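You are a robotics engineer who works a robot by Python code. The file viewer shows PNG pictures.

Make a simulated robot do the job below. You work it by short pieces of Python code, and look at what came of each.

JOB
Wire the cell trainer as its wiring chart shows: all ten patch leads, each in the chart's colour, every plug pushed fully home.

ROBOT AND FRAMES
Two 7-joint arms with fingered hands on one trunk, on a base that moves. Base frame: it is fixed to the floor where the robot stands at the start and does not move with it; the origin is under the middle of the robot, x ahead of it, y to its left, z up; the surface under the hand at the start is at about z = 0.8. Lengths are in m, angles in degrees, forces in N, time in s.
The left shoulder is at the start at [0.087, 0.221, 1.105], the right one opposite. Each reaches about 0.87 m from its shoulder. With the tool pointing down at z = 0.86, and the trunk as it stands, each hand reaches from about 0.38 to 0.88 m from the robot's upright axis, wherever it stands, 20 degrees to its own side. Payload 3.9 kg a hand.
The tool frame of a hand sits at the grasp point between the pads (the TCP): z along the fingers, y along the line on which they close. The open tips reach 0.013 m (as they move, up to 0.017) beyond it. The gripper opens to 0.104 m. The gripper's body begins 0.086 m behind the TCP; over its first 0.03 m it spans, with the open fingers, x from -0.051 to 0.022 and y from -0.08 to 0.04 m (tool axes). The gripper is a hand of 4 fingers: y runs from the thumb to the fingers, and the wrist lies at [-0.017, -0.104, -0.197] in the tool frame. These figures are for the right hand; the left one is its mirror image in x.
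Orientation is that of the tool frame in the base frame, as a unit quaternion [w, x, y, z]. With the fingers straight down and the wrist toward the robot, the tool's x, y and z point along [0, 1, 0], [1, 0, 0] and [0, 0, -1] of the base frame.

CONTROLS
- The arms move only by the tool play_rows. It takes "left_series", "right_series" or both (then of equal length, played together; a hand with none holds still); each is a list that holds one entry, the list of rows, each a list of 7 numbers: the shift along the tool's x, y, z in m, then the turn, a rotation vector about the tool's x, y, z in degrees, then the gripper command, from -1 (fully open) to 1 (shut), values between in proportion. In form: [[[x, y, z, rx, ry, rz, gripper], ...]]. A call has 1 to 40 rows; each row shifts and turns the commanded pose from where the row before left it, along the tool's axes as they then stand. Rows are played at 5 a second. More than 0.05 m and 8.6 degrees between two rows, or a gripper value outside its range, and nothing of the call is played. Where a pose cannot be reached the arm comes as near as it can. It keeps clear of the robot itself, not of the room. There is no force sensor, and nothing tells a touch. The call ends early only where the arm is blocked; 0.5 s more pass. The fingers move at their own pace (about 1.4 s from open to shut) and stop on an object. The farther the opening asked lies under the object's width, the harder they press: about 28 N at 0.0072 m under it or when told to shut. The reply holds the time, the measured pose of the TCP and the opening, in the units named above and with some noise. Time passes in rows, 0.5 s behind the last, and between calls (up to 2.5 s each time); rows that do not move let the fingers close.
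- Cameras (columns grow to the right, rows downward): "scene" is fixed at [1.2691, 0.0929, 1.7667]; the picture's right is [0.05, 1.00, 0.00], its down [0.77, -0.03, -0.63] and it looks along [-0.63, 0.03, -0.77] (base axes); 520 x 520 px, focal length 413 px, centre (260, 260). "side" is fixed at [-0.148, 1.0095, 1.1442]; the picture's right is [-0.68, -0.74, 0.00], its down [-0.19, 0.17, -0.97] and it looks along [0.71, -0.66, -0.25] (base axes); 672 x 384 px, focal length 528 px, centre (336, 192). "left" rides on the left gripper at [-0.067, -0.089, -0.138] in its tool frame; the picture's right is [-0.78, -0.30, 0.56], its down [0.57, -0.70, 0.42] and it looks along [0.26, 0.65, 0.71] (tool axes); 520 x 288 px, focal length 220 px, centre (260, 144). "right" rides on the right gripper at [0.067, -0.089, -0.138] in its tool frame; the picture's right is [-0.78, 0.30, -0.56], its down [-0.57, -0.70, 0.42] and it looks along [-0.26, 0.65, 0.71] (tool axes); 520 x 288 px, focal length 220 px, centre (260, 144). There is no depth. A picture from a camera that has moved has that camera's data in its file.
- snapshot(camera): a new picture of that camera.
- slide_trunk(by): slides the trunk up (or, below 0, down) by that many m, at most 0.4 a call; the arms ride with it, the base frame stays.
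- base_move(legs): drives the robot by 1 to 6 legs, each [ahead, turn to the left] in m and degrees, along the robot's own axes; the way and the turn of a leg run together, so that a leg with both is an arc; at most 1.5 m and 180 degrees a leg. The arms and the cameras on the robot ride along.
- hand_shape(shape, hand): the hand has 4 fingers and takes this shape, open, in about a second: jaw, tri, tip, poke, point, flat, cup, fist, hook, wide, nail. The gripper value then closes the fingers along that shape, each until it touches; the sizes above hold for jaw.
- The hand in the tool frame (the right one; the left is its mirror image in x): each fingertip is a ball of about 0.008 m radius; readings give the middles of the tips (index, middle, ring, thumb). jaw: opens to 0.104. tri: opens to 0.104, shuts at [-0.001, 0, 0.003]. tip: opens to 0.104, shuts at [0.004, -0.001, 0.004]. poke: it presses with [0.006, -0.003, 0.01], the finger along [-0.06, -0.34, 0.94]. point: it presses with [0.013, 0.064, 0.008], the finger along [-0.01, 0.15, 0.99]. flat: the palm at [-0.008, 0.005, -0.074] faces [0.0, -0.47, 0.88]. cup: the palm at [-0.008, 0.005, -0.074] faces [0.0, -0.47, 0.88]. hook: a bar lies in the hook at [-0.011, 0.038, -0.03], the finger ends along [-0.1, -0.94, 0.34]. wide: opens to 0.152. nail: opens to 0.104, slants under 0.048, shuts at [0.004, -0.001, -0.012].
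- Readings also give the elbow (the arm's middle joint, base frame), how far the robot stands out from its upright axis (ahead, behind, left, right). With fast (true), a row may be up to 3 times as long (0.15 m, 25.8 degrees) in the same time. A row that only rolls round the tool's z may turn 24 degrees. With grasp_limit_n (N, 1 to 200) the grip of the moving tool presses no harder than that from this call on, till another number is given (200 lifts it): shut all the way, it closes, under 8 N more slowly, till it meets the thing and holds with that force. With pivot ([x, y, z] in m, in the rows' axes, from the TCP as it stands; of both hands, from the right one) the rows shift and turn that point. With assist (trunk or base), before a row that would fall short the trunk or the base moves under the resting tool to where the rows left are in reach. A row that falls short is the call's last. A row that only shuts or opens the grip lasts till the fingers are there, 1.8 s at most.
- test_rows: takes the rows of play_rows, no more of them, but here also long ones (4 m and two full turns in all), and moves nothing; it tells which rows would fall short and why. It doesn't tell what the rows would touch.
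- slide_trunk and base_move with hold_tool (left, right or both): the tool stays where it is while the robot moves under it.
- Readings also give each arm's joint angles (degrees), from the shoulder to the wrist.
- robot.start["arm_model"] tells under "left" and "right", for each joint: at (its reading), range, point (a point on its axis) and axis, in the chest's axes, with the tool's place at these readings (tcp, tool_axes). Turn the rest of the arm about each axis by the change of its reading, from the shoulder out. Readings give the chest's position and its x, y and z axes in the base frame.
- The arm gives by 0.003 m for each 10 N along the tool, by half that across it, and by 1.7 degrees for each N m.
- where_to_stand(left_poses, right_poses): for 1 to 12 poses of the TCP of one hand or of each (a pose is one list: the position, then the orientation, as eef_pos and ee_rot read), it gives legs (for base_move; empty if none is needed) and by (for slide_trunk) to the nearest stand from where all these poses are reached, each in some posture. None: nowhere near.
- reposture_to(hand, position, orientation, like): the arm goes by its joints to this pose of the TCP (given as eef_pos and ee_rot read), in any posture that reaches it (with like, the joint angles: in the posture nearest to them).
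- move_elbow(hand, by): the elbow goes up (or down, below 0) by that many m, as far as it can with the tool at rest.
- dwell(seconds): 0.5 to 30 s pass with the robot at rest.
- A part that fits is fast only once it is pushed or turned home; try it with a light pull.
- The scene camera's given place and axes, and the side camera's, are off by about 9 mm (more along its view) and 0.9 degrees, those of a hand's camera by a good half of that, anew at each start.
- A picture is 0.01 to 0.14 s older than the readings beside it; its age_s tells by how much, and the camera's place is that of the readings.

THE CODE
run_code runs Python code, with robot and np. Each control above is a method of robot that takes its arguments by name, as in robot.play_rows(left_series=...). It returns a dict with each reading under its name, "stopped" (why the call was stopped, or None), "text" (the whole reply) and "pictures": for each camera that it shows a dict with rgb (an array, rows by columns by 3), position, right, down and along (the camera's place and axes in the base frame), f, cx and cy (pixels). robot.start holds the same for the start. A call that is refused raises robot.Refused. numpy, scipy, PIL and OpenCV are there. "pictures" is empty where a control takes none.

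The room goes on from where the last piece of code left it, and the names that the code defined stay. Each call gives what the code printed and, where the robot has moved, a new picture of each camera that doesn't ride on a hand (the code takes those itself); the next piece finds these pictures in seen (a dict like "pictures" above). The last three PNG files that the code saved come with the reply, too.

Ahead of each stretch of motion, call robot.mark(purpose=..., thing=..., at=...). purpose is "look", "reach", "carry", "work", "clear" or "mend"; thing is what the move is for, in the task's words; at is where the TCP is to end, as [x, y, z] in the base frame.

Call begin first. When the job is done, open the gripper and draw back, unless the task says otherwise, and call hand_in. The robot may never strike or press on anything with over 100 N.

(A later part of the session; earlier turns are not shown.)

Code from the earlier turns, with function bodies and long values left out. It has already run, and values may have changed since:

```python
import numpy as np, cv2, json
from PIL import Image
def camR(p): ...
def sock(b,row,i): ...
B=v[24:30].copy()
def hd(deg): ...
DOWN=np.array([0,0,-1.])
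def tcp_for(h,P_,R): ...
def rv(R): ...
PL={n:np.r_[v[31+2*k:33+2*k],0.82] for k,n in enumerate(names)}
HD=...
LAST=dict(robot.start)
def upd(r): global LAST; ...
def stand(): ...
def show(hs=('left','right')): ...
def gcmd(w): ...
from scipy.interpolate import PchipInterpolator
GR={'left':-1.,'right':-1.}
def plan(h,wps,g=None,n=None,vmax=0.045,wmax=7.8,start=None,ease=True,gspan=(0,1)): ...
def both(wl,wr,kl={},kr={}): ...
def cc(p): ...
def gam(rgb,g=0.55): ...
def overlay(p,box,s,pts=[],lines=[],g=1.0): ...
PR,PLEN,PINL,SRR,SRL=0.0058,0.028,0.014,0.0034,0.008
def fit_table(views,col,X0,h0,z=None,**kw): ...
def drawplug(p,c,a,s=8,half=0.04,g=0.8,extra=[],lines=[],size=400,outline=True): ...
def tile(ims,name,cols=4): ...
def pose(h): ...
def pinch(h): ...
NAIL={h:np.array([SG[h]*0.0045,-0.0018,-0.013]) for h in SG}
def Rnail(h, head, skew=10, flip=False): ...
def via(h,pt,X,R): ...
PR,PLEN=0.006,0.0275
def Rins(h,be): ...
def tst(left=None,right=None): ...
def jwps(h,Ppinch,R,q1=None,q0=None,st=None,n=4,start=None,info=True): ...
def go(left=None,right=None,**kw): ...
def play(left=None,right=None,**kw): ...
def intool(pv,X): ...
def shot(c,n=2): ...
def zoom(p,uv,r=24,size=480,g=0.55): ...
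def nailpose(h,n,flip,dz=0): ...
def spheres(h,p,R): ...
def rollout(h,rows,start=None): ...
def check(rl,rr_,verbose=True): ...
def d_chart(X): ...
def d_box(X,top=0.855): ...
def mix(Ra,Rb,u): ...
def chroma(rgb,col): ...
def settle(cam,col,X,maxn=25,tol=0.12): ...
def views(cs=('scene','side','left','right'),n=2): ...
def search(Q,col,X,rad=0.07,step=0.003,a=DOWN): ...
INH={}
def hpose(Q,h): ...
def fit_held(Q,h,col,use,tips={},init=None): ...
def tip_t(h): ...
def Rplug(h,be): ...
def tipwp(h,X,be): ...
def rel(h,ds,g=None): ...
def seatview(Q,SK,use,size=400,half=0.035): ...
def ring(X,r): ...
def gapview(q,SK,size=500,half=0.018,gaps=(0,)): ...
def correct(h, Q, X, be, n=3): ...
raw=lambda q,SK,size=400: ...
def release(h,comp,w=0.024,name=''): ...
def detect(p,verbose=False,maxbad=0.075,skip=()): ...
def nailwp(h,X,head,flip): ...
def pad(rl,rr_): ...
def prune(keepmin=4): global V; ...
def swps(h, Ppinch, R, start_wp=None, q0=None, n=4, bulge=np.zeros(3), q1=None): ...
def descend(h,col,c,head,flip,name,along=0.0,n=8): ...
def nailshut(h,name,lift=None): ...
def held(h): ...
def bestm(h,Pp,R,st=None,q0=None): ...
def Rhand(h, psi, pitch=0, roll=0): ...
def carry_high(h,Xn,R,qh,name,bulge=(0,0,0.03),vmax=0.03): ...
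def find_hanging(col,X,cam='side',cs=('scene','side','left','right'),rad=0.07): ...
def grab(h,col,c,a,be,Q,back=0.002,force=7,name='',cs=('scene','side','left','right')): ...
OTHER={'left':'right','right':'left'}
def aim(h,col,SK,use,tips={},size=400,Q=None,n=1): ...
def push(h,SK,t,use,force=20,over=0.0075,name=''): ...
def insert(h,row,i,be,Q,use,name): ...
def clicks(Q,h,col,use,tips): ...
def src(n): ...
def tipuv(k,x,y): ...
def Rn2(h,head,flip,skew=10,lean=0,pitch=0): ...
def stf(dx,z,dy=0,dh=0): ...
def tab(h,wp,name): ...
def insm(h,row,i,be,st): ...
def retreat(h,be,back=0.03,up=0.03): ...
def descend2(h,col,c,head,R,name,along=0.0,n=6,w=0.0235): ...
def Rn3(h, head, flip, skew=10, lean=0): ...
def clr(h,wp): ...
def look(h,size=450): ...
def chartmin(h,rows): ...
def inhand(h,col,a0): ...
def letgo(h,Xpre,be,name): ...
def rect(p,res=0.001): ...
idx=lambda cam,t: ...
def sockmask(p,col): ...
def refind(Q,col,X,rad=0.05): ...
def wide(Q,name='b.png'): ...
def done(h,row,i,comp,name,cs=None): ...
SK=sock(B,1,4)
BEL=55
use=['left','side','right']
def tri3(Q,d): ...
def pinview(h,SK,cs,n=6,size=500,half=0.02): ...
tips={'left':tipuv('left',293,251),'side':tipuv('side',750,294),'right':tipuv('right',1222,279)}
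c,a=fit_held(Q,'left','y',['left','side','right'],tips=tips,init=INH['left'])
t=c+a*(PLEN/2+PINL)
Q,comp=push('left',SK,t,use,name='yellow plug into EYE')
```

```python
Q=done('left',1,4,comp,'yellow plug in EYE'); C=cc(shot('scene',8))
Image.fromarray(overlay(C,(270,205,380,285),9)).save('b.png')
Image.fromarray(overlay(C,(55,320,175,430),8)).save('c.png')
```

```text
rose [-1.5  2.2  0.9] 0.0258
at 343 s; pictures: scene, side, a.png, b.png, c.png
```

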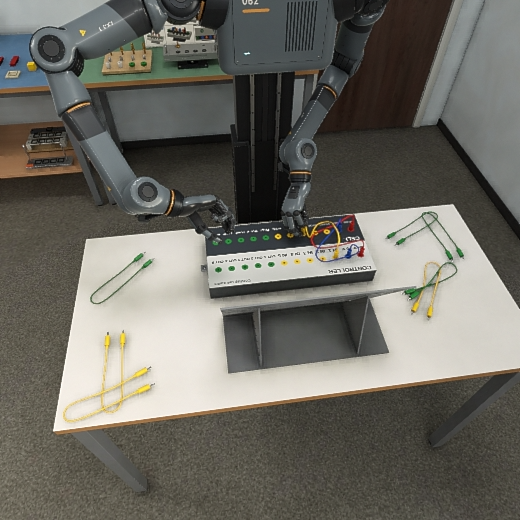

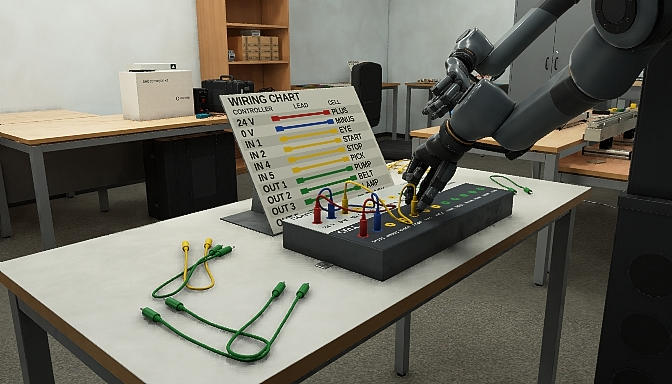

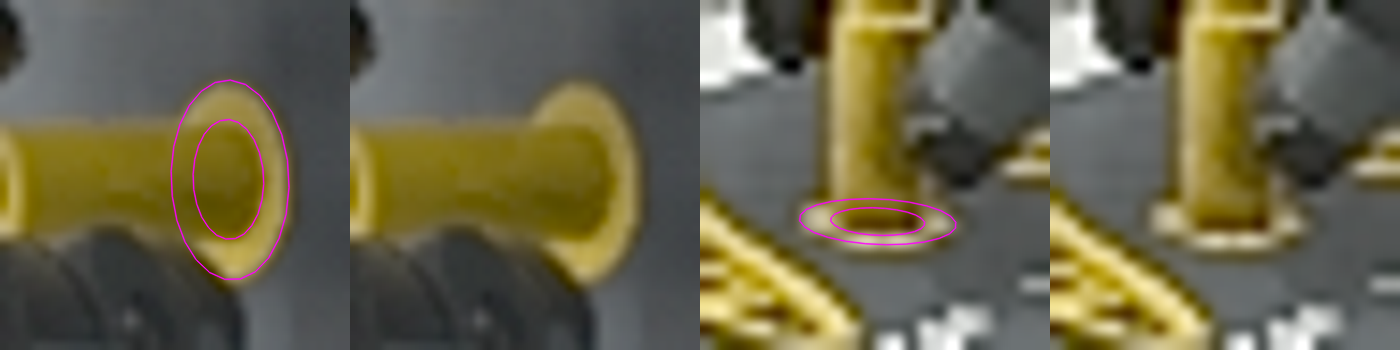

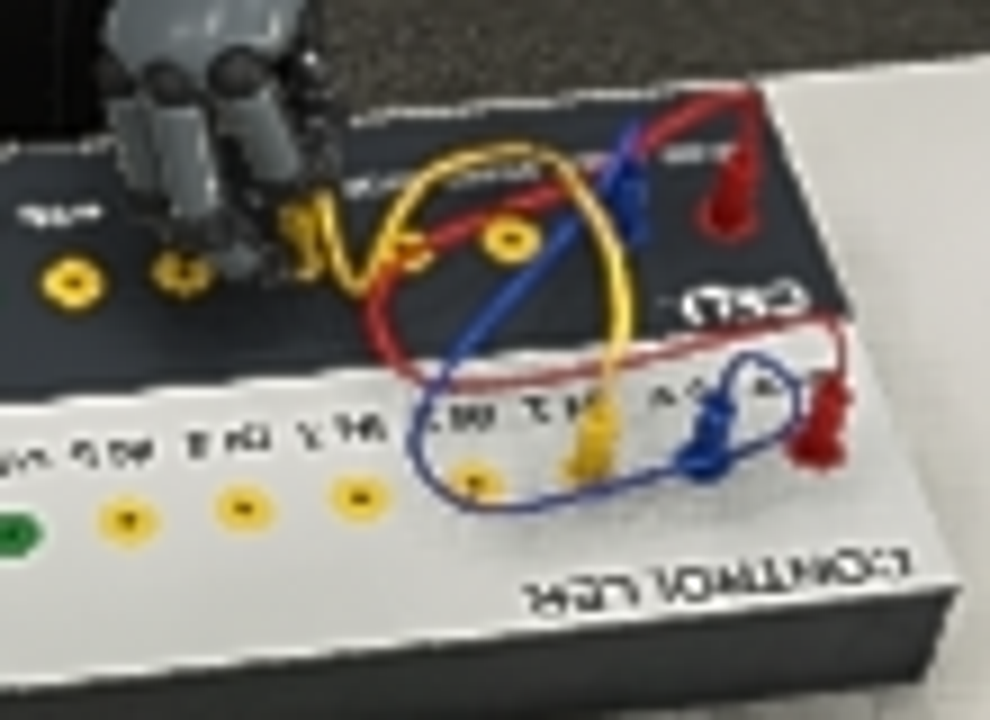

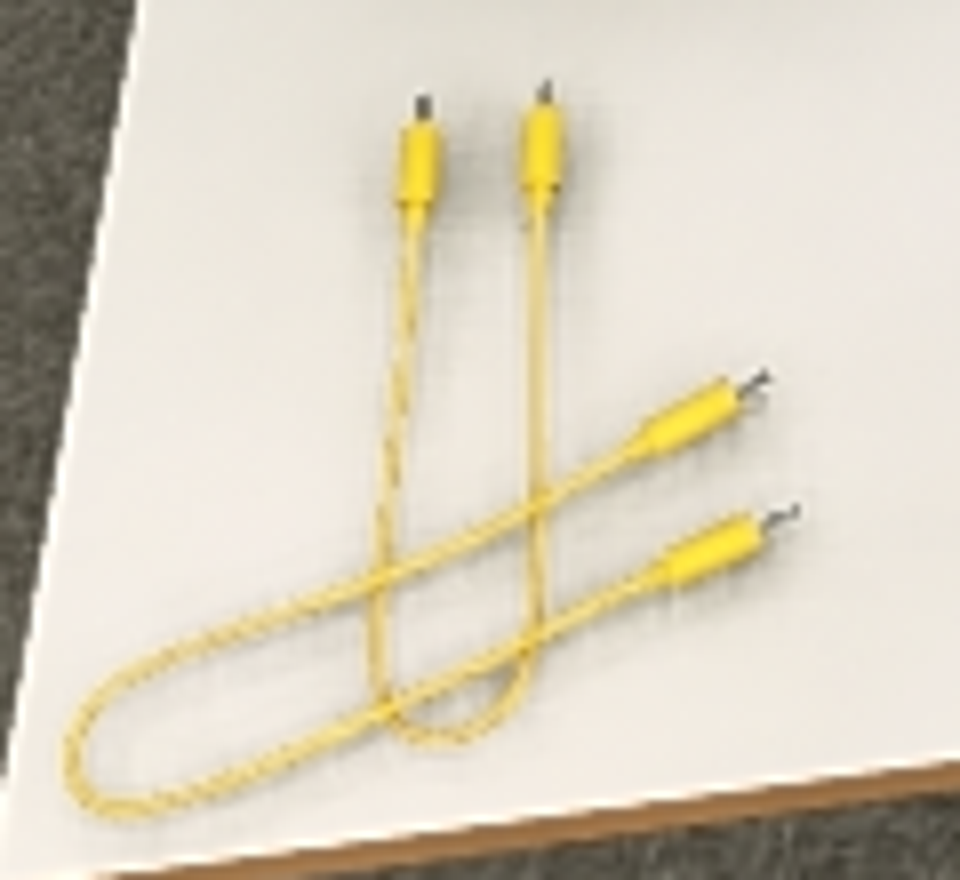

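```python
def stz(z): s=stand(); return (s[0],s[1],s[2],z)
n='yD1'; RB=Rnail('right',HD[n],skew=12)
print([(z,bestm('right',*via('right',NAIL['right'],PL[n],RB),st=stz(z))) for z in (1.26,1.28,1.30,1.32)])
DZ=1.29-stand()[3]; print(DZ)
goal=via('right',NAIL['right'],PL[n]+[-0.003,-0.005,0.045-DZ],RB)
wr=swps('right',*goal,n=4,bulge=np.array([-0.04,-0.04,0.0]))
wl=retreat('left',55)+[(np.array([0.48,0.28,1.08]),Rins('left',15)),(np.array([0.55,0.26,1.14]),Rins('left',-20))]
rl,rr_=both(wl,wr,dict(vmax=0.03),dict(vmax=0.04)); check(rl,rr_); print(chartmin('right',rr_),tst(rl,rr_))
```

```text
[(1.26, ([42, 61, -68, 66, 83, -23, -1], 51)), (1.28, ([40, 57, -64, 61, 83, -24, -6], 46)), (1.3, ([40, 53, -64, 56, 87, -23, -11], 41)), (1.32, ([40, 48, -60, 49, 89, -24, -19], 34))]
-0.15189999999999992
right goal q [ 43.  64. -68.  69.  83. -24.   0.]
rows 20 hand-hand min 0.141 env min 0.011 tcp dist 0.307..0.556 end 0.556
0.135 ok
at 343 s; pictures: scene, side
```

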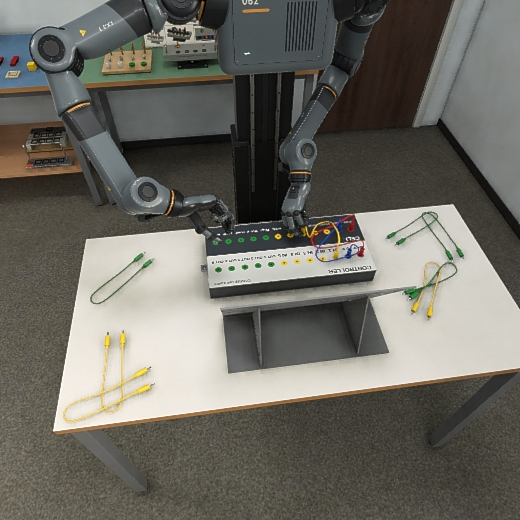

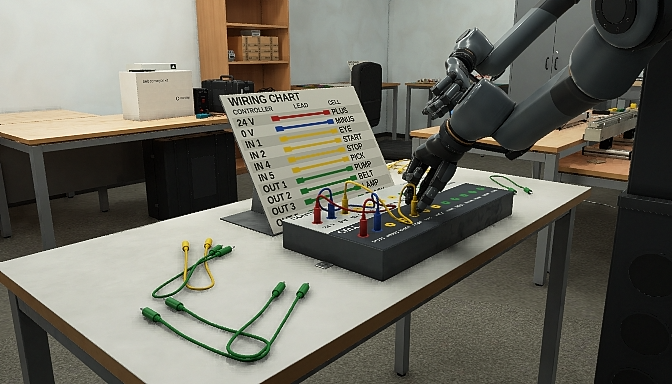

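```python
def prepick(h,n,col,rl,rr_,dz,name):
    robot.mark(purpose='reach',thing=name,at=(PL[n]+[0,0,0.032]).tolist())
    upd(robot.hand_shape(shape='nail',hand=h)); GR[h]=-1
    rows=rl if h=='left' else rr_
    for k,x in enumerate(rows): x[6]=float(-1+(gcmd(0.028)+1)*min(1,(k+1)/8))
    r=go(rl,rr_)
    if abs(dz)>0.005: upd(robot.slide_trunk(by=float(dz)))
    show(); q=cc(shot(h,3)); c,h_=fit_table([q],col,PL[n],HD[n]); print(c,h_,'was',PL[n],HD[n])
    tile([drawplug(q,c,hd(h_),half=0.05,size=450,g=0.6),np.array(Image.fromarray(gam(q['rgb'],0.7)).resize((812,450)))],'a.png'); return c,h_
DZ=1.30-stand()[3]
goal=via('right',NAIL['right'],PL[n]+[-0.003,-0.005,0.045-DZ],RB)
wr=swps('right',*goal,n=4,bulge=np.array([-0.04,-0.04,0.0]))
rl,rr_=both(wl,wr,dict(vmax=0.03),dict(vmax=0.04))
c,h_=prepick('right','yD1','y',rl,rr_,DZ,'upper yellow lead at far right')
```

```text
right goal q [ 40.  61. -64.  67.  82. -25.  -2.]
t 351.2 stand [0.147  0.171  5.5778 1.3012]
left pinch [0.5508 0.2601 0.9979] a [ 0.002 -0.002 -1.   ] n [ 0.941 -0.337  0.003] w 0.0257 q [ 36.  82. -78. 142.  27. -12. -36.]
right pinch [ 0.8313 -0.1934  0.8381] a [-0.239  0.7   -0.672] n [ 0.218 -0.636 -0.74 ] w 0.0288 q [ 28.  52. -36.  66.  66. -38.  -8.]
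[ 0.8303 -0.1825  0.807 ] 122.32493647191504 was [ 0.8317 -0.1813  0.807 ] 121.2197226204117
at 351 s; pictures: scene, side, a.png
```

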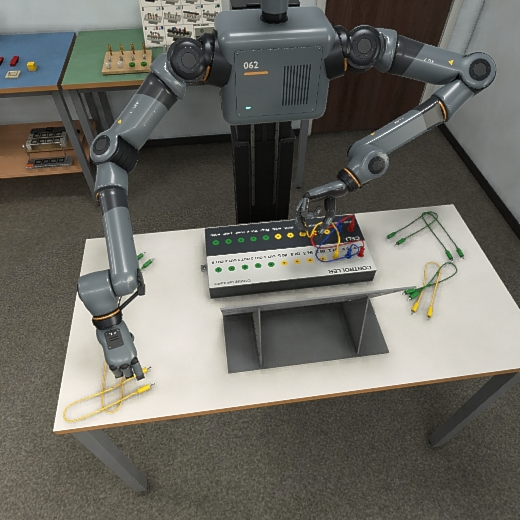

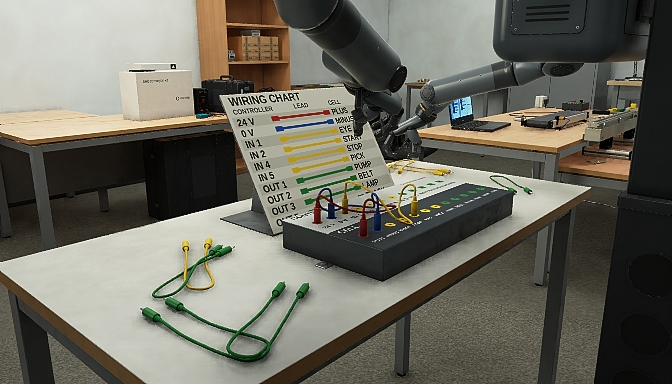

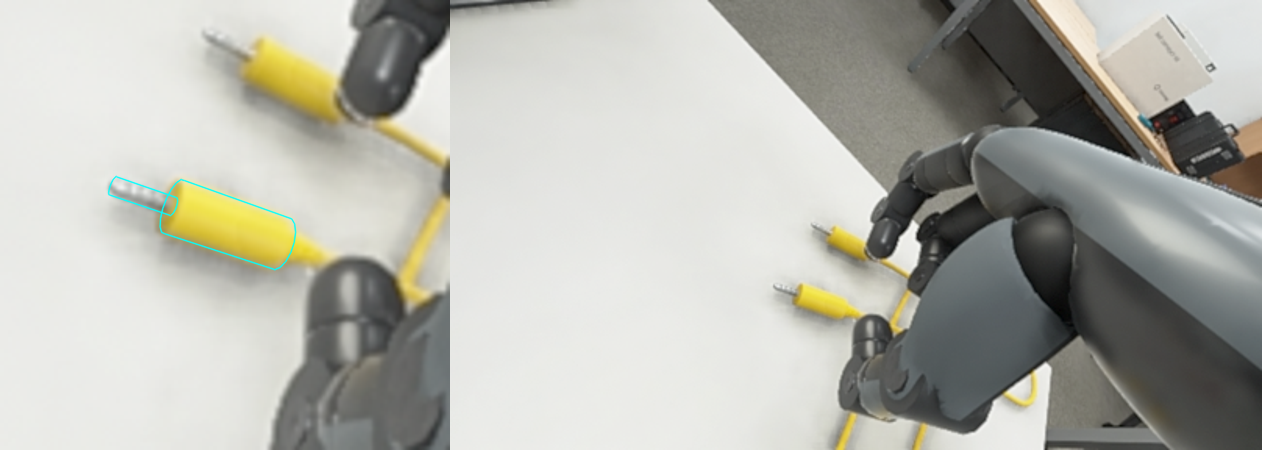

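```python
def pick(h,col,c,h_,flip,name,skew=12,along=0.0,w=0.0235,drift=(0,0)):
    R=Rnail(h,h_,skew=skew,flip=flip); im0,e=descend2(h,col,c,h_,R,name,along=along,w=w); rot=np.degrees(rv(R.T@pose(h)[1])); print('give',rot.round(2))
    if np.abs(e[:2]).max()>0.0045: print('NOT SHUT'); tile([im0],'a.png'); return False
    return shutlift(h,col,h_,name,im0,drift)
def shutlift(h,col,h_,name,im0=None,drift=(0,0)):
    robot.mark(purpose='carry',thing=name,at=(pose(h)[0]+[0,0,0.026]).tolist())
    r=play(**{h:[[0,0,0,0,0,0,1.0]]*3},grasp_limit_n=5); im1=look(h)
    dx,dy=drift
    r=go(**{h:rel(h,[[0,0,0.0006],[0,0,0.0006],[0,0,0.001],[0,0,0.002],[dx/6,dy/6,0.004],[dx/3,dy/3,0.008],[dx/2,dy/2,0.01]])})
    ims=inhand(h,col,hd(h_)); rs=lambda im:np.array(Image.fromarray(im).resize((400,400)))
    tile(([rs(im0)] if im0 is not None else [])+[rs(im1)]+ims,'a.png'); return held(h)
ZN=0.8062
pick('right','y',c,h_,False,'yellow plug')
```

```text
rows 6 hand-hand min 0.386 env min -0.027 tcp dist 0.558..0.571 end 0.571
w 0.0238 [[0.0086, 0.0182, -0.0125], [0.0013, -0.0212, -0.014]] tip z [0.8079 0.8092] nail z 0.8083 err tool [ 1.2 -1.  -0.3] head -0.9
give [-0.28 -0.14 -0.16]
right w 0.0104 tips apart 0.0263
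[[0.0075, 0.0101, -0.012], [0.0012, -0.0154, -0.0136]] z [0.8071 0.8086]
plug in tool [  4.5  -2.7 -11.5] [ 0.96 -0.27  0.02]
right w 0.0072 tips apart 0.0235
right w 0.0072 tips apart 0.0235
at 357 s; pictures: scene, side, a.png
```

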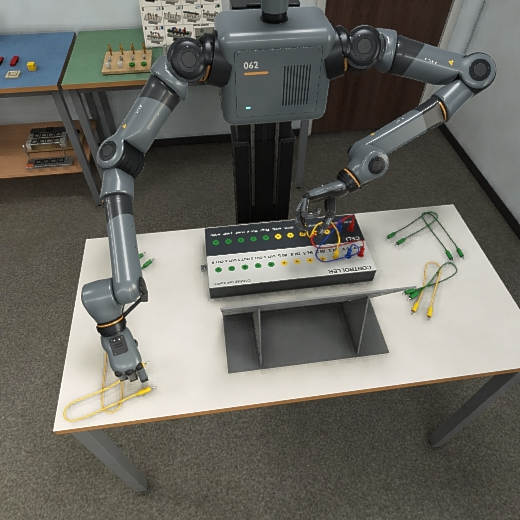

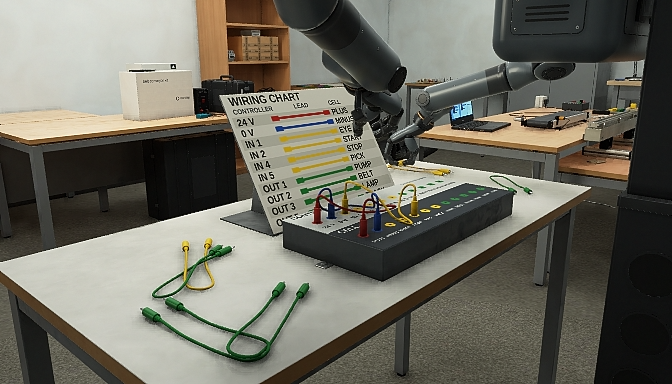

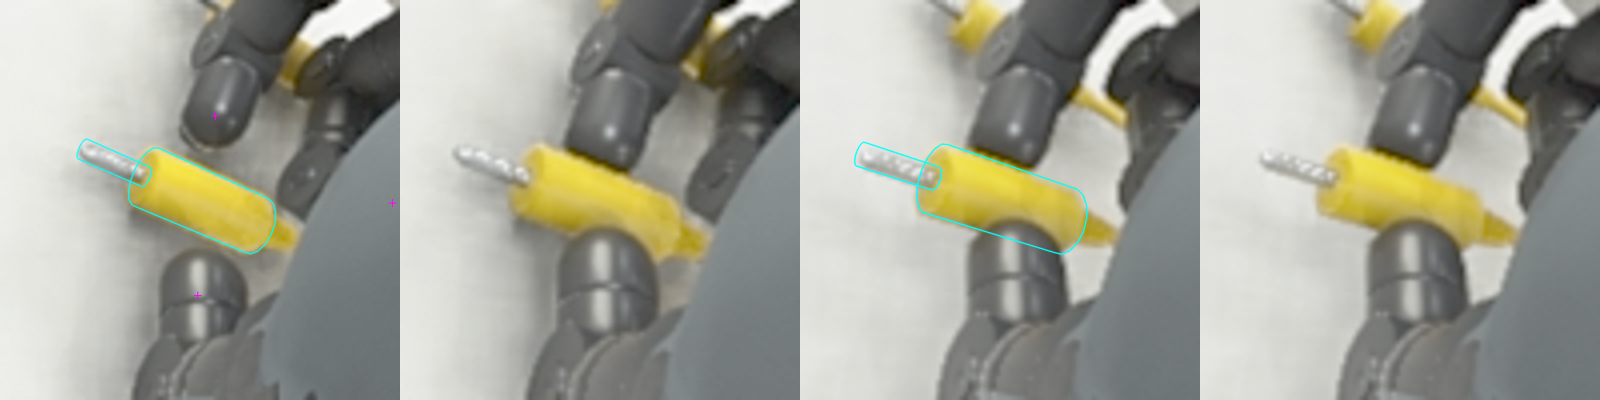

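```python
def one(h,rows): return (rows,None) if h=='left' else (None,rows)
def tryW(h,cands,**kw):
    for W in cands:
        rows=plan(h,W,**kw); s=tst(*one(h,rows))
        if s=='ok': return W,rows
        print('no:',str(s)[:130])
    raise RuntimeError('no path')
def nw(h,X,psi,pitch,roll): return via(h,NAIL[h],X,Rhand(h,psi,pitch,roll))
h='right'
W,rows=tryW(h,[[nw(h,[x,-0.18,0.97],22,3,-38)] for x in (0.815,0.80)],vmax=0.02,wmax=5.5); print(len(rows),chartmin(h,rows))
robot.mark(purpose='carry',thing='yellow lead',at=(tcp_for(h,*W[-1])+[0,0,0.14]).tolist())
r=go(**{h:rows}); ok=held(h)
if ok: upd(robot.slide_trunk(by=0.142)); show([h]); tile(inhand(h,'y',pose(h)[1]@[0.97,-0.25,0]),'a.png')
XH=np.array([0.65,0.20,1.46])
c_=[[nw(h,[0.80,-0.17,1.17],p1,8,-50),nw(h,[0.785,-0.16,1.26],p1,10,-62),nw(h,[0.70,-0.04,1.41],(p1+p2)/2,10,-62),nw(h,XH,p2,10,-62)] for p1,p2 in ((22,50),(15,42),(5,30),(-5,20))]
W,rows=tryW(h,c_,vmax=0.027,wmax=5.5); check(*one(h,rows))
```

```text
9 0.166
right w 0.0072 tips apart 0.0235
t 361.2 stand [0.1464 0.1714 5.5778 1.4404]
right pinch [ 0.8179 -0.1733  1.093 ] a [-0.371  0.926 -0.067] n [ 0.075 -0.042 -0.996] w 0.0069 q [ 39.  52. -18.  44. 108. -71. -31.]
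plug in tool [  5.9  -3.6 -12.4] [ 0.98 -0.2   0.04]
right w 0.0069 tips apart 0.0224
rows 25 hand-hand min 0.231 env min 0.189 tcp dist 0.329..0.509 end 0.329
at 361 s; pictures: scene, side, a.png
```

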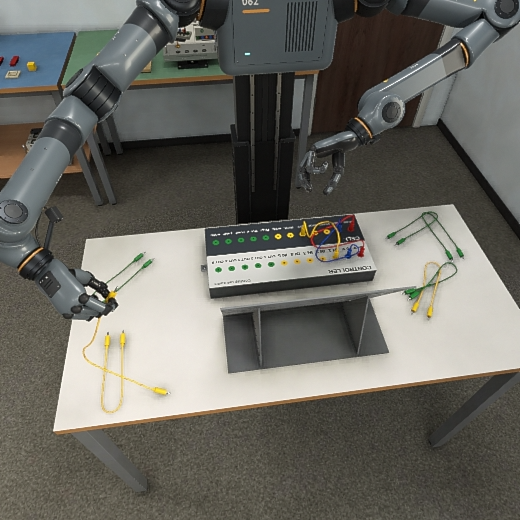

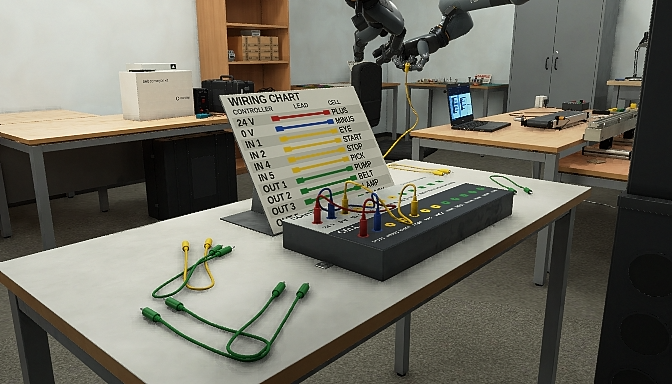

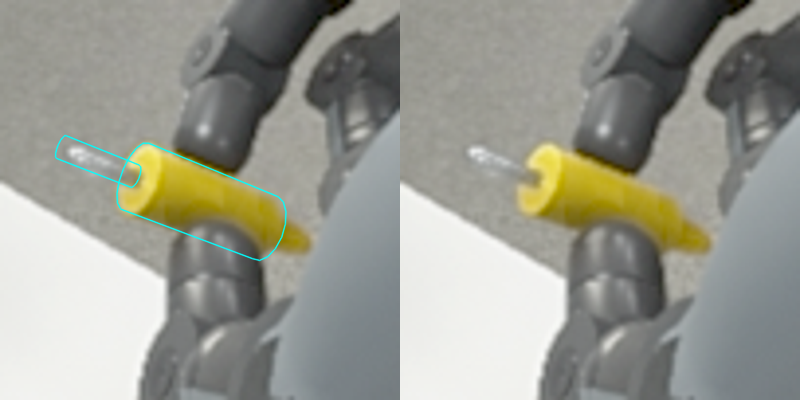

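```python
robot.mark(purpose='carry',thing='yellow lead',at=tcp_for(h,*W[-1]).tolist())
r=go(**{h:rows}); ok=held(h); show()
if ok:
    Q,c,a,ims2=find_hanging('y',XH+[0.01,0,-0.38]); tile(ims2,'b.png')
tile(inhand(h,'y',pose(h)[1]@[0.97,-0.25,0]),'a.png')
```

```text
right w 0.0063 tips apart 0.0243
t 366.8 stand [0.1463 0.1709 5.5778 1.4423]
left pinch [0.5502 0.2598 1.1404] a [ 0.001 -0.001 -1.   ] n [ 0.942 -0.337  0.001] w 0.0257 q [ 36.  82. -78. 142.  27. -12. -35.]
right pinch [0.6437 0.2093 1.4496] a [-0.76   0.555  0.338] n [-0.16   0.343 -0.925] w 0.0063 q [ 50.  55. -22. 108. 126. -61.  25.]
settled after 10
score 2.81 [0.6854 0.2079 1.0712] [-0.0126  0.0153 -0.9998]
plug in tool [ 3.8 -0.3 -7.6] [ 0.97 -0.22 -0.07]
right w 0.0063 tips apart 0.0243
at 370 s; pictures: scene, side, b.png, a.png
```

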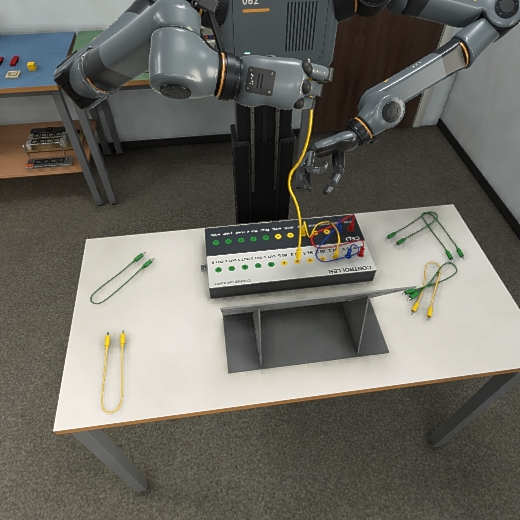

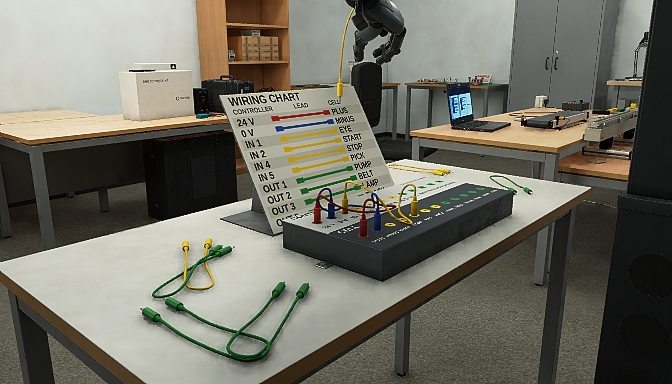

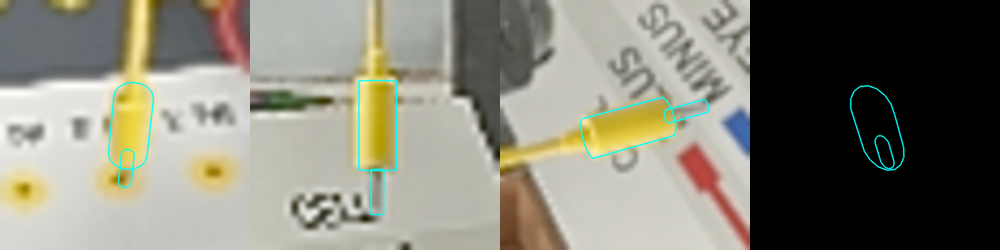

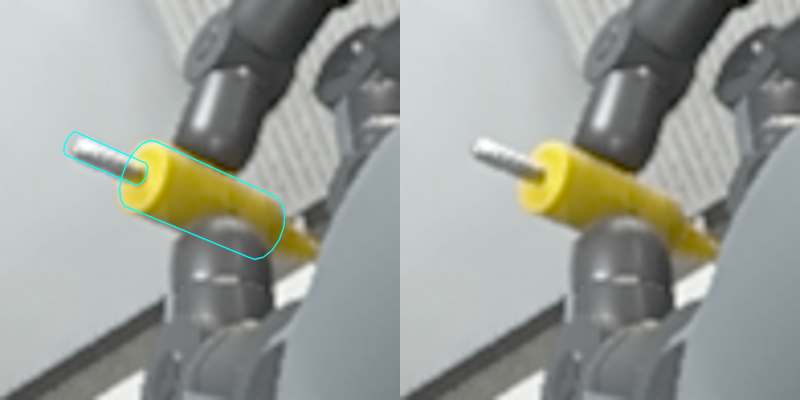

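```python
Q,ok=grab('left','y',c,a,-20,Q,name='hanging yellow plug',cs=('scene','side','left')); print(ok); held('right'); show()
```

```text
w 0.036 err tool [ 0.5 -3.3 -1.2] n -0.5 a [-0.028  0.061 -0.998]
0.0045 [[-0.0077, 0.0057, 0.0033], [0.0109, 0.009, 0.0038], [0.0001, -0.014, 0.0033]]
left c [ 1.  -3.1  6.8] alpha 44.1 ay -0.6 grip above base 16.2 tip [-18.9  -3.4  26.1] a_w [ 0.022  0.008 -1.   ]
True
right w 0.0061 tips apart 0.0233
t 376.3 stand [0.1465 0.1709 5.5778 1.4423]
left pinch [0.686  0.2117 1.0731] a [-0.017  0.012 -1.   ] n [ 0.938 -0.347 -0.02 ] w 0.0045 q [ 60.  56. -94. 110.  43.  -5. -39.]
right pinch [0.6438 0.2093 1.4495] a [-0.76   0.556  0.338] n [-0.16   0.343 -0.926] w 0.0061 q [ 50.  55. -22. 108. 126. -62.  24.]
at 376 s; pictures: scene, side, a.png
```

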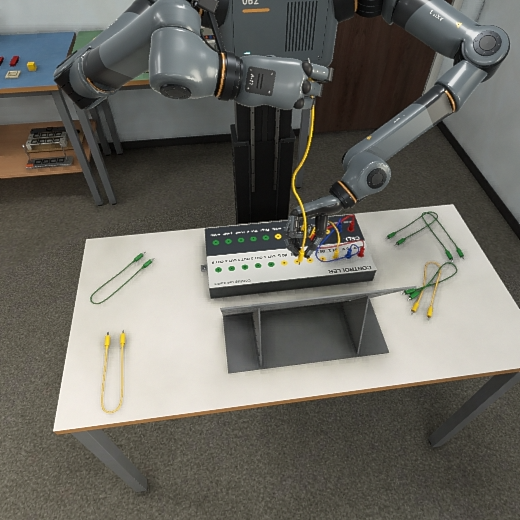

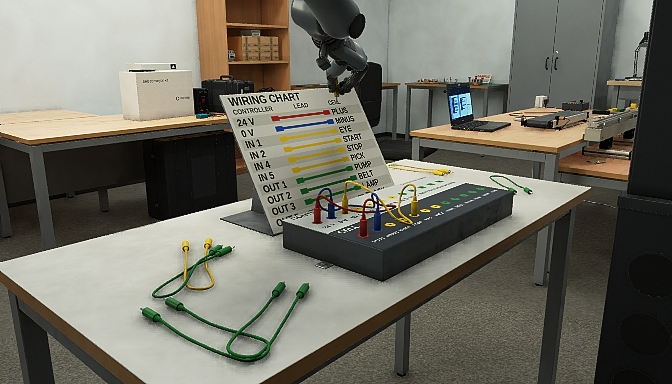

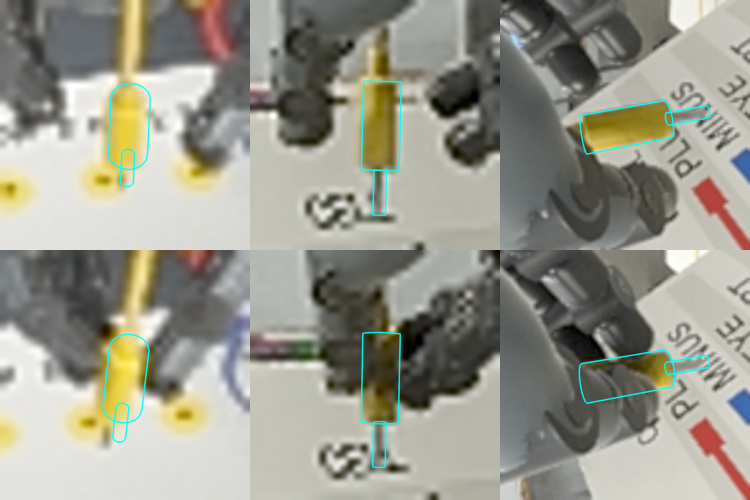

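```python
QRINS={'left':np.array([30,50,-70,95,-30,15,10.]),'right':np.array([50,50,-90,100,-10,8,5.])}
def swap_rows(A,y0,beA,beB,Rrel=None,q1=None,zB=1.29,xB=0.605):
    Bh=OTHER[A]; s=1 if A=='left' else -1; N=NAIL[A]
    XB=np.array([xB,y0,zB]); XL=np.array([xB+0.04,y0+s*0.045,zB-0.27]); Rr=Rins(A,beA) if Rrel is None else Rrel
    goal=via(A,N,XL,Rr); Wj=jwps(A,*goal,q1=q1,n=4)
    Ps=[[xB+0.055,y0+s*0.125,1.37],[xB+0.06,y0+s*0.175,1.24],[xB+0.055,y0+s*0.135,1.10]]
    wa=[via(A,N,P_,w[1]) for P_,w in zip(Ps,Wj)]+[goal]
    wb=[(np.array([xB+0.025,y0-s*0.01,1.14]),mix(pose(Bh)[1],Rins(Bh,beB),0.4)),(XB,Rins(Bh,beB))]
    ka,kb=dict(vmax=0.035,wmax=7.5),dict(vmax=0.03)
    rl,rr_=both(wa,wb,ka,kb) if A=='left' else both(wb,wa,kb,ka)
    hh,env,dd=check(rl,rr_); s_=tst(rl,rr_); print(s_)
    return rl,rr_,goal,(s_=='ok' and hh>0.03 and max(dd[2:])<0.36)
rl,rr_,goal,ok=swap_rows('right',0.235,30,-25)
```

```text
right goal q [ 22.  48. -56. 110.  67. -26. -89.] via [[0.69, 0.21, 1.31], [0.7, 0.2, 1.19], [0.69, 0.2, 1.08]] clear [0.26 0.15 0.09]
rows 19 hand-hand min 0.072 env min 0.083 tcp dist 0.181..0.364 end 0.284
ok
at 376 s; pictures: scene, side
```

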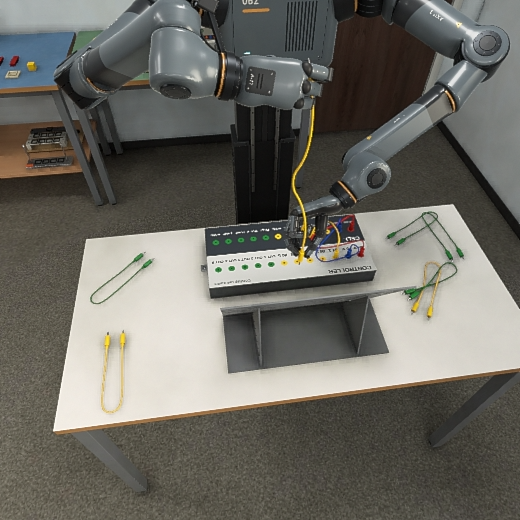

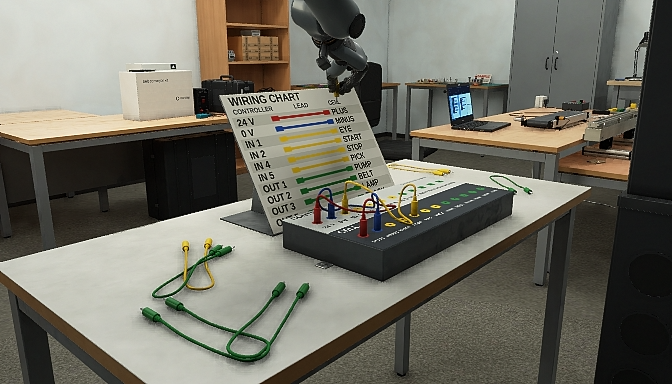

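```python
def swap_go(A,col,rl,rr_,goal,beA,name):
    Bh=OTHER[A]; s=1 if A=='left' else -1
    robot.mark(purpose='carry',thing=name+': lower the nail-held end to grip it anew',at=tcp_for(A,*goal).tolist())
    r=go(rl,rr_); held(A); show(); Xh=pinch(Bh)+[0.024,s*0.036,-0.298]
    letgo(A,Xh-hd(beA)*0.09+[0,0,0.008],beA,'hanging plug of the '+name)
    Q,c,a,ims=find_hanging(col,Xh,rad=0.05); tile(ims,'a.png'); return Q,c,a
Q,c,a=swap_go('right','y',rl,rr_,goal,30,'yellow lead')
```

```text
right w 0.006 tips apart 0.0231
t 380.9 stand [0.1454 0.1721 5.5778 1.4405]
left pinch [0.6045 0.2323 1.2908] a [ 0.001 -0.    -1.   ] n [ 0.907 -0.421  0.001] w 0.0034 q [ 131.   77. -141.  143.   66.    9.  -34.]
right pinch [0.6569 0.2028 1.0143] a [ 0.002  0.004 -1.   ] n [0.868 0.497 0.003] w 0.006 q [ 13.  40. -45. 110.  65. -36. -95.]
rows 7 hand-hand min 0.143 env min 0.085 tcp dist 0.284..0.307 end 0.307
settled after 14
score 2.82 [0.6182 0.1935 0.9925] [-0.0094 -0.0193 -0.9998]
at 393 s; pictures: scene, side, a.png
```

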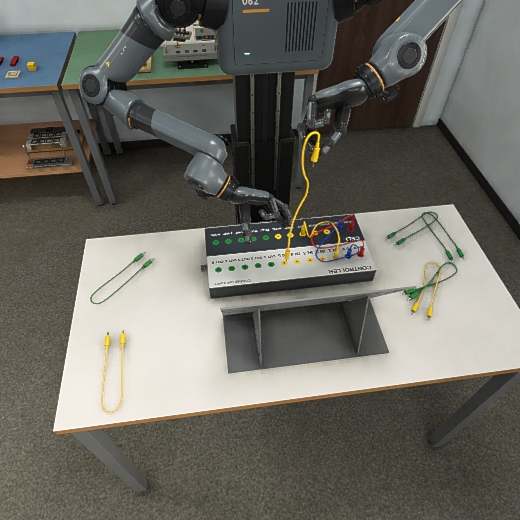

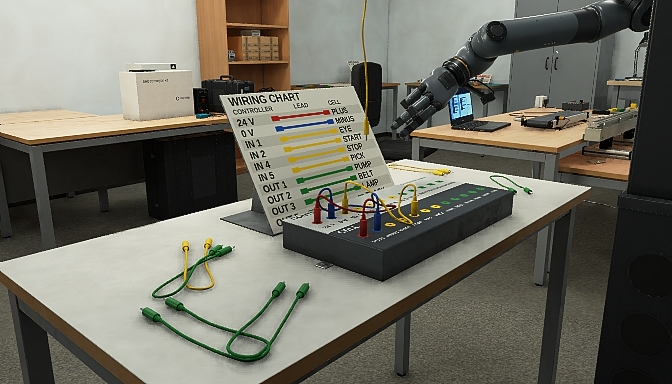

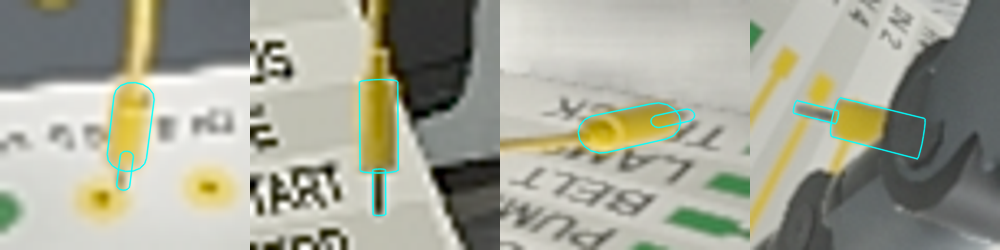

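```python
Q,ok=grab('right','y',c,a,30,Q,name='hanging yellow plug'); print(ok); show()
S=cc(shot('side',8)); C=cc(shot('scene',8)); L=cc(shot('left',4))
pts=[sock(B,r_,i) for r_ in (0,1) for i in range(2,7)]
Image.fromarray(overlay(S,(305,170,445,245),10,pts=pts,g=0.7)).save('b.png')
Image.fromarray(np.hstack([overlay(C,(290,210,370,275),10,pts=pts,g=0.8),np.array(Image.fromarray(gam(L['rgb'],0.7)).crop((300,0,520,288)).resize((497,650),Image.BICUBIC))])).save('c.png')
```

```text
w 0.0372 err tool [-1.1 -0.4  1.4] n 1.8 a [ 0.006 -0.039 -0.999]
0.0029 [[0.0064, 0.0052, 0.0036], [-0.011, 0.0065, 0.004], [-0.0002, -0.0151, 0.0029]]
right c [-1.9 -3.4  7.3] alpha 50.9 ay 1.2 grip above base 16.6 tip [15.6 -2.8 28.9] a_w [ 0.117  0.076 -0.99 ]
True
t 397.8 stand [0.1468 0.1713 5.5778 1.4424]
left pinch [0.6046 0.2325 1.2906] a [ 0.002 -0.001 -1.   ] n [ 0.907 -0.422  0.002] w 0.0034 q [ 130.   77. -141.  143.   66.    9.  -34.]
right pinch [0.6213 0.1936 0.9943] a [-0.006 -0.021 -1.   ] n [ 0.863  0.505 -0.016] w 0.0029 q [  8.  42. -47. 114.  60. -34. -94.]
at 398 s; pictures: scene, side, a.png, b.png, c.png
```

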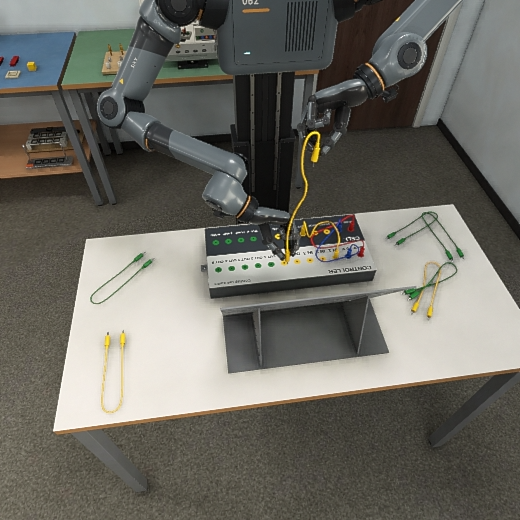

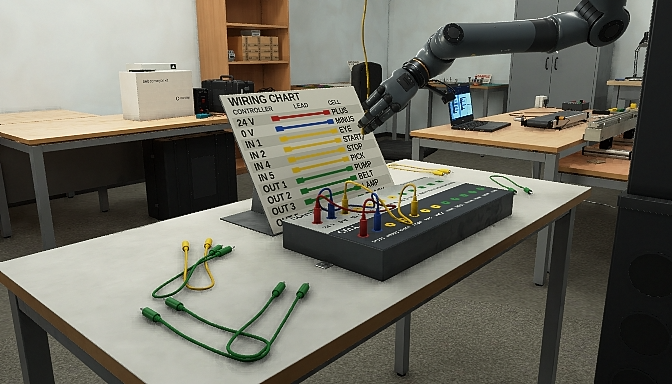

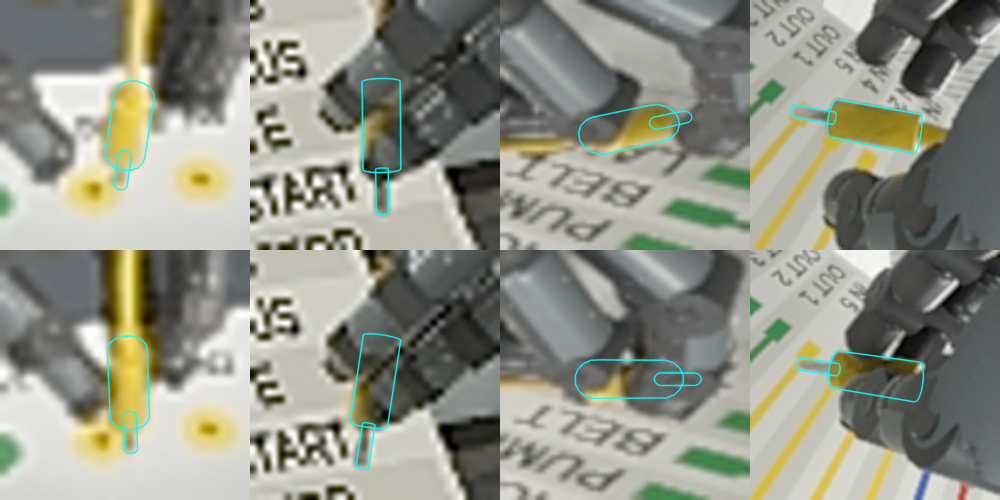

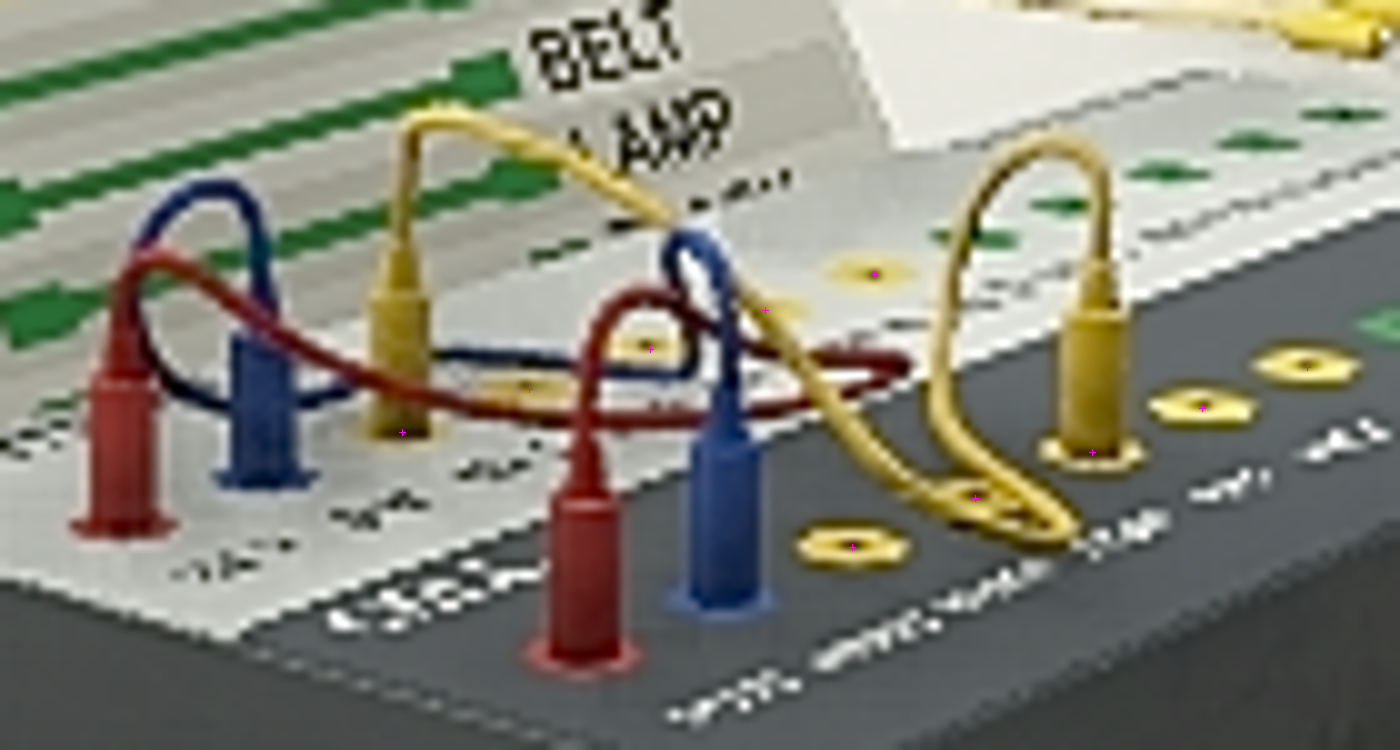

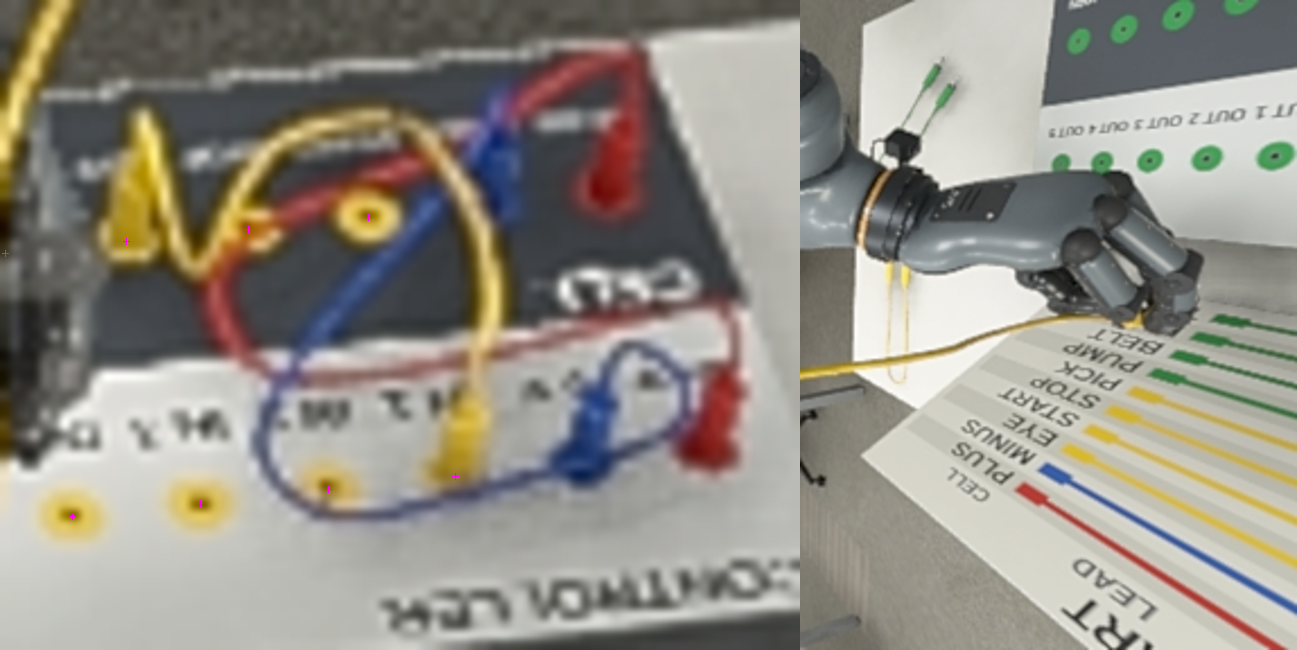

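```python
def rays(p,uv):
    d=np.c_[(uv-[p['cx'],p['cy']])/p['f'],np.ones(len(uv))]@camR(p).T; return d/np.linalg.norm(d,axis=1)[:,None]
def resamp(P_,n=120):
    P_=np.array(P_,float); s=np.r_[0,np.cumsum(np.linalg.norm(np.diff(P_,axis=0),axis=1))]; return PchipInterpolator(s,P_)(np.linspace(0,s[-1],n))
def curve3(p1,uv1,p2,uv2):
    a=rays(p1,resamp(uv1)); b=rays(p2,resamp(uv2)); o=p2['position']-p1['position']
    nrm=np.cross(a[:,None],b[None]); nn=np.linalg.norm(nrm,axis=2); D=np.abs(nrm@o)/nn
    T=np.einsum('ijk,ijk->ij',np.cross(o,b)[None].repeat(len(a),0),nrm)/nn**2
    A=np.full(D.shape,np.inf); A[0,0]=D[0,0]
    for i in range(len(a)):
        for j in range(len(b)):
            if i or j: A[i,j]=D[i,j]+min(A[i-1,j]+2e-4 if i else np.inf,A[i,j-1]+2e-4 if j else np.inf,A[i-1,j-1] if i and j else np.inf)
    i,j=len(a)-1,len(b)-1; out=[]
    while i or j:
        out.append(np.r_[p1['position']+a[i]*T[i,j],D[i,j]]); k=np.argmin([A[i-1,j-1] if i and j else np.inf,A[i-1,j] if i else np.inf,A[i,j-1] if j else np.inf]); i,j=(i-1,j-1) if k==0 else (i-1,j) if k==1 else (i,j-1)
    return np.array(out[::-1])
def panel(X):  # mm: forward of the near row, rightward socket index, height
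    u=sock(B,0,0)-sock(B,1,0); u/=np.linalg.norm(u); v=sock(B,1,1)-sock(B,1,0); r=np.asarray(X)-sock(B,1,0); return np.c_[r@u*1000,r@v/(v@v),r[...,2]*1000].round(1)
sd=np.array([(403,235),(410,130),(440,112),(550,160),(680,225),(770,325),(850,440),(930,505),(1020,535),(1075,528),(1030,495),(960,445),(937,390),(945,290),(975,200),(1045,145),(1095,175),(1102,260)])/10+[305,170]
sc=np.array([(470,400),(490,320),(490,250),(460,170),(410,125),(350,118),(280,145),(230,215),(200,272),(175,235),(150,130),(140,112),(135,170)])/10+[290,210]
Y=curve3(S,sd,C,sc); print(np.c_[panel(Y[::6,:3]),(Y[::6,3]*1000).round(1)])
```

```text
[[106.3   2.   38.4   0.4]
 [103.4   2.   51.5   0.1]
 [ 98.9   1.9  62.5   1.2]
 [ 85.    1.9  65.9   0.1]
 [ 67.1   1.7  63.6   0.4]
 [ 49.1   1.7  60.6   0.5]
 [ 33.5   1.7  56.5   0.7]
 [ 20.3   1.7  49.3   0.8]
 [  8.    1.7  40.6   0.1]
 [ -3.4   1.6  31.2   0.4]
 [-14.7   1.6  22.8   0.4]
 [-25.1   1.7  15.6   0.5]
 [-33.6   2.    9.9   0.4]
 [-34.3   2.3   7.    1.2]
 [-29.6   2.7   4.7   1.9]
 [-15.1   2.9   4.2   0.3]
 [ -0.9   3.2   3.1   0.6]
 [ 17.2   3.4   5.    0.5]
 [ 26.8   3.7  16.2   0.3]
 [ 29.4   3.8  29.9   0.2]
 [ 26.8   3.9  44.2   0.3]
 [ 18.    4.   54.9   1.3]
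 [  3.9   4.   55.7   0.8]
 [  2.4   4.   52.1   0.8]
 [  1.4   4.1  36.4   3.3]]
at 398 s; pictures: none, as the robot has not moved
```

```python
SK=sock(B,0,3); print(SK); BER=35
wl=[(np.array([0.53,0.37,1.16]),Rins('left',-22)),(np.array([0.43,0.47,1.05]),Rins('left',-15))]
wr=[tipwp('right',[0.565,0.265,0.955],33),tipwp('right',SK+[0.002,-0.005,0.055],BER),tipwp('right',SK+[-0.001,0,0.022],BER),tipwp('right',SK+[0,0,0.006],BER)]
rl=plan('left',wl,vmax=0.032); rr_=plan('right',wr,n=len(rl)+2); rl,rr_=pad(rl,rr_); hh,env,dd=check(rl,rr_); print(np.round(dd,2))
if hh>0.025 and max(dd)<0.305:
    robot.mark(purpose='carry',thing='yellow plug to IN 2',at=tcp_for('right',*wr[-1]).tolist())
    r=go(rl,rr_); show(); use=['right','side','scene']; Q=views(n=2); Q,c,a,t=aim('right','y',SK,use,size=450,Q=Q); wide(Q)
```

```text
[0.5241 0.3133 0.8551]
rows 16 hand-hand min 0.067 env min 0.018 tcp dist 0.197..0.290 end 0.242
[0.29 0.27 0.26 0.24 0.23 0.22 0.21 0.2  0.2  0.2  0.2  0.21 0.22 0.23 0.24 0.24]
t 401.7 stand [0.1464 0.1715 5.5778 1.4395]
left pinch [0.4309 0.4707 1.0498] a [ 0.     0.005 -1.   ] n [ 0.965 -0.261 -0.001] w 0.0035 q [  60.  108. -135.  131.   29.   31.  -60.]
right pinch [0.5183 0.3153 0.8903] a [-0.115 -0.111 -0.987] n [ 0.809  0.566 -0.158] w 0.0029 q [  8.  21. -62.  95.  40. -34. -84.]
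right c [-2.  -3.3  6.8] alpha 50.3 ay -0.6 grip above base 15.8 tip [15.8 -3.6 28.1] a_w [ 0.008 -0.038 -0.999]
tip - socket [-3.2 -1.3  4.4] socks [3]
at 406 s; pictures: scene, side, a.png, b.png
```

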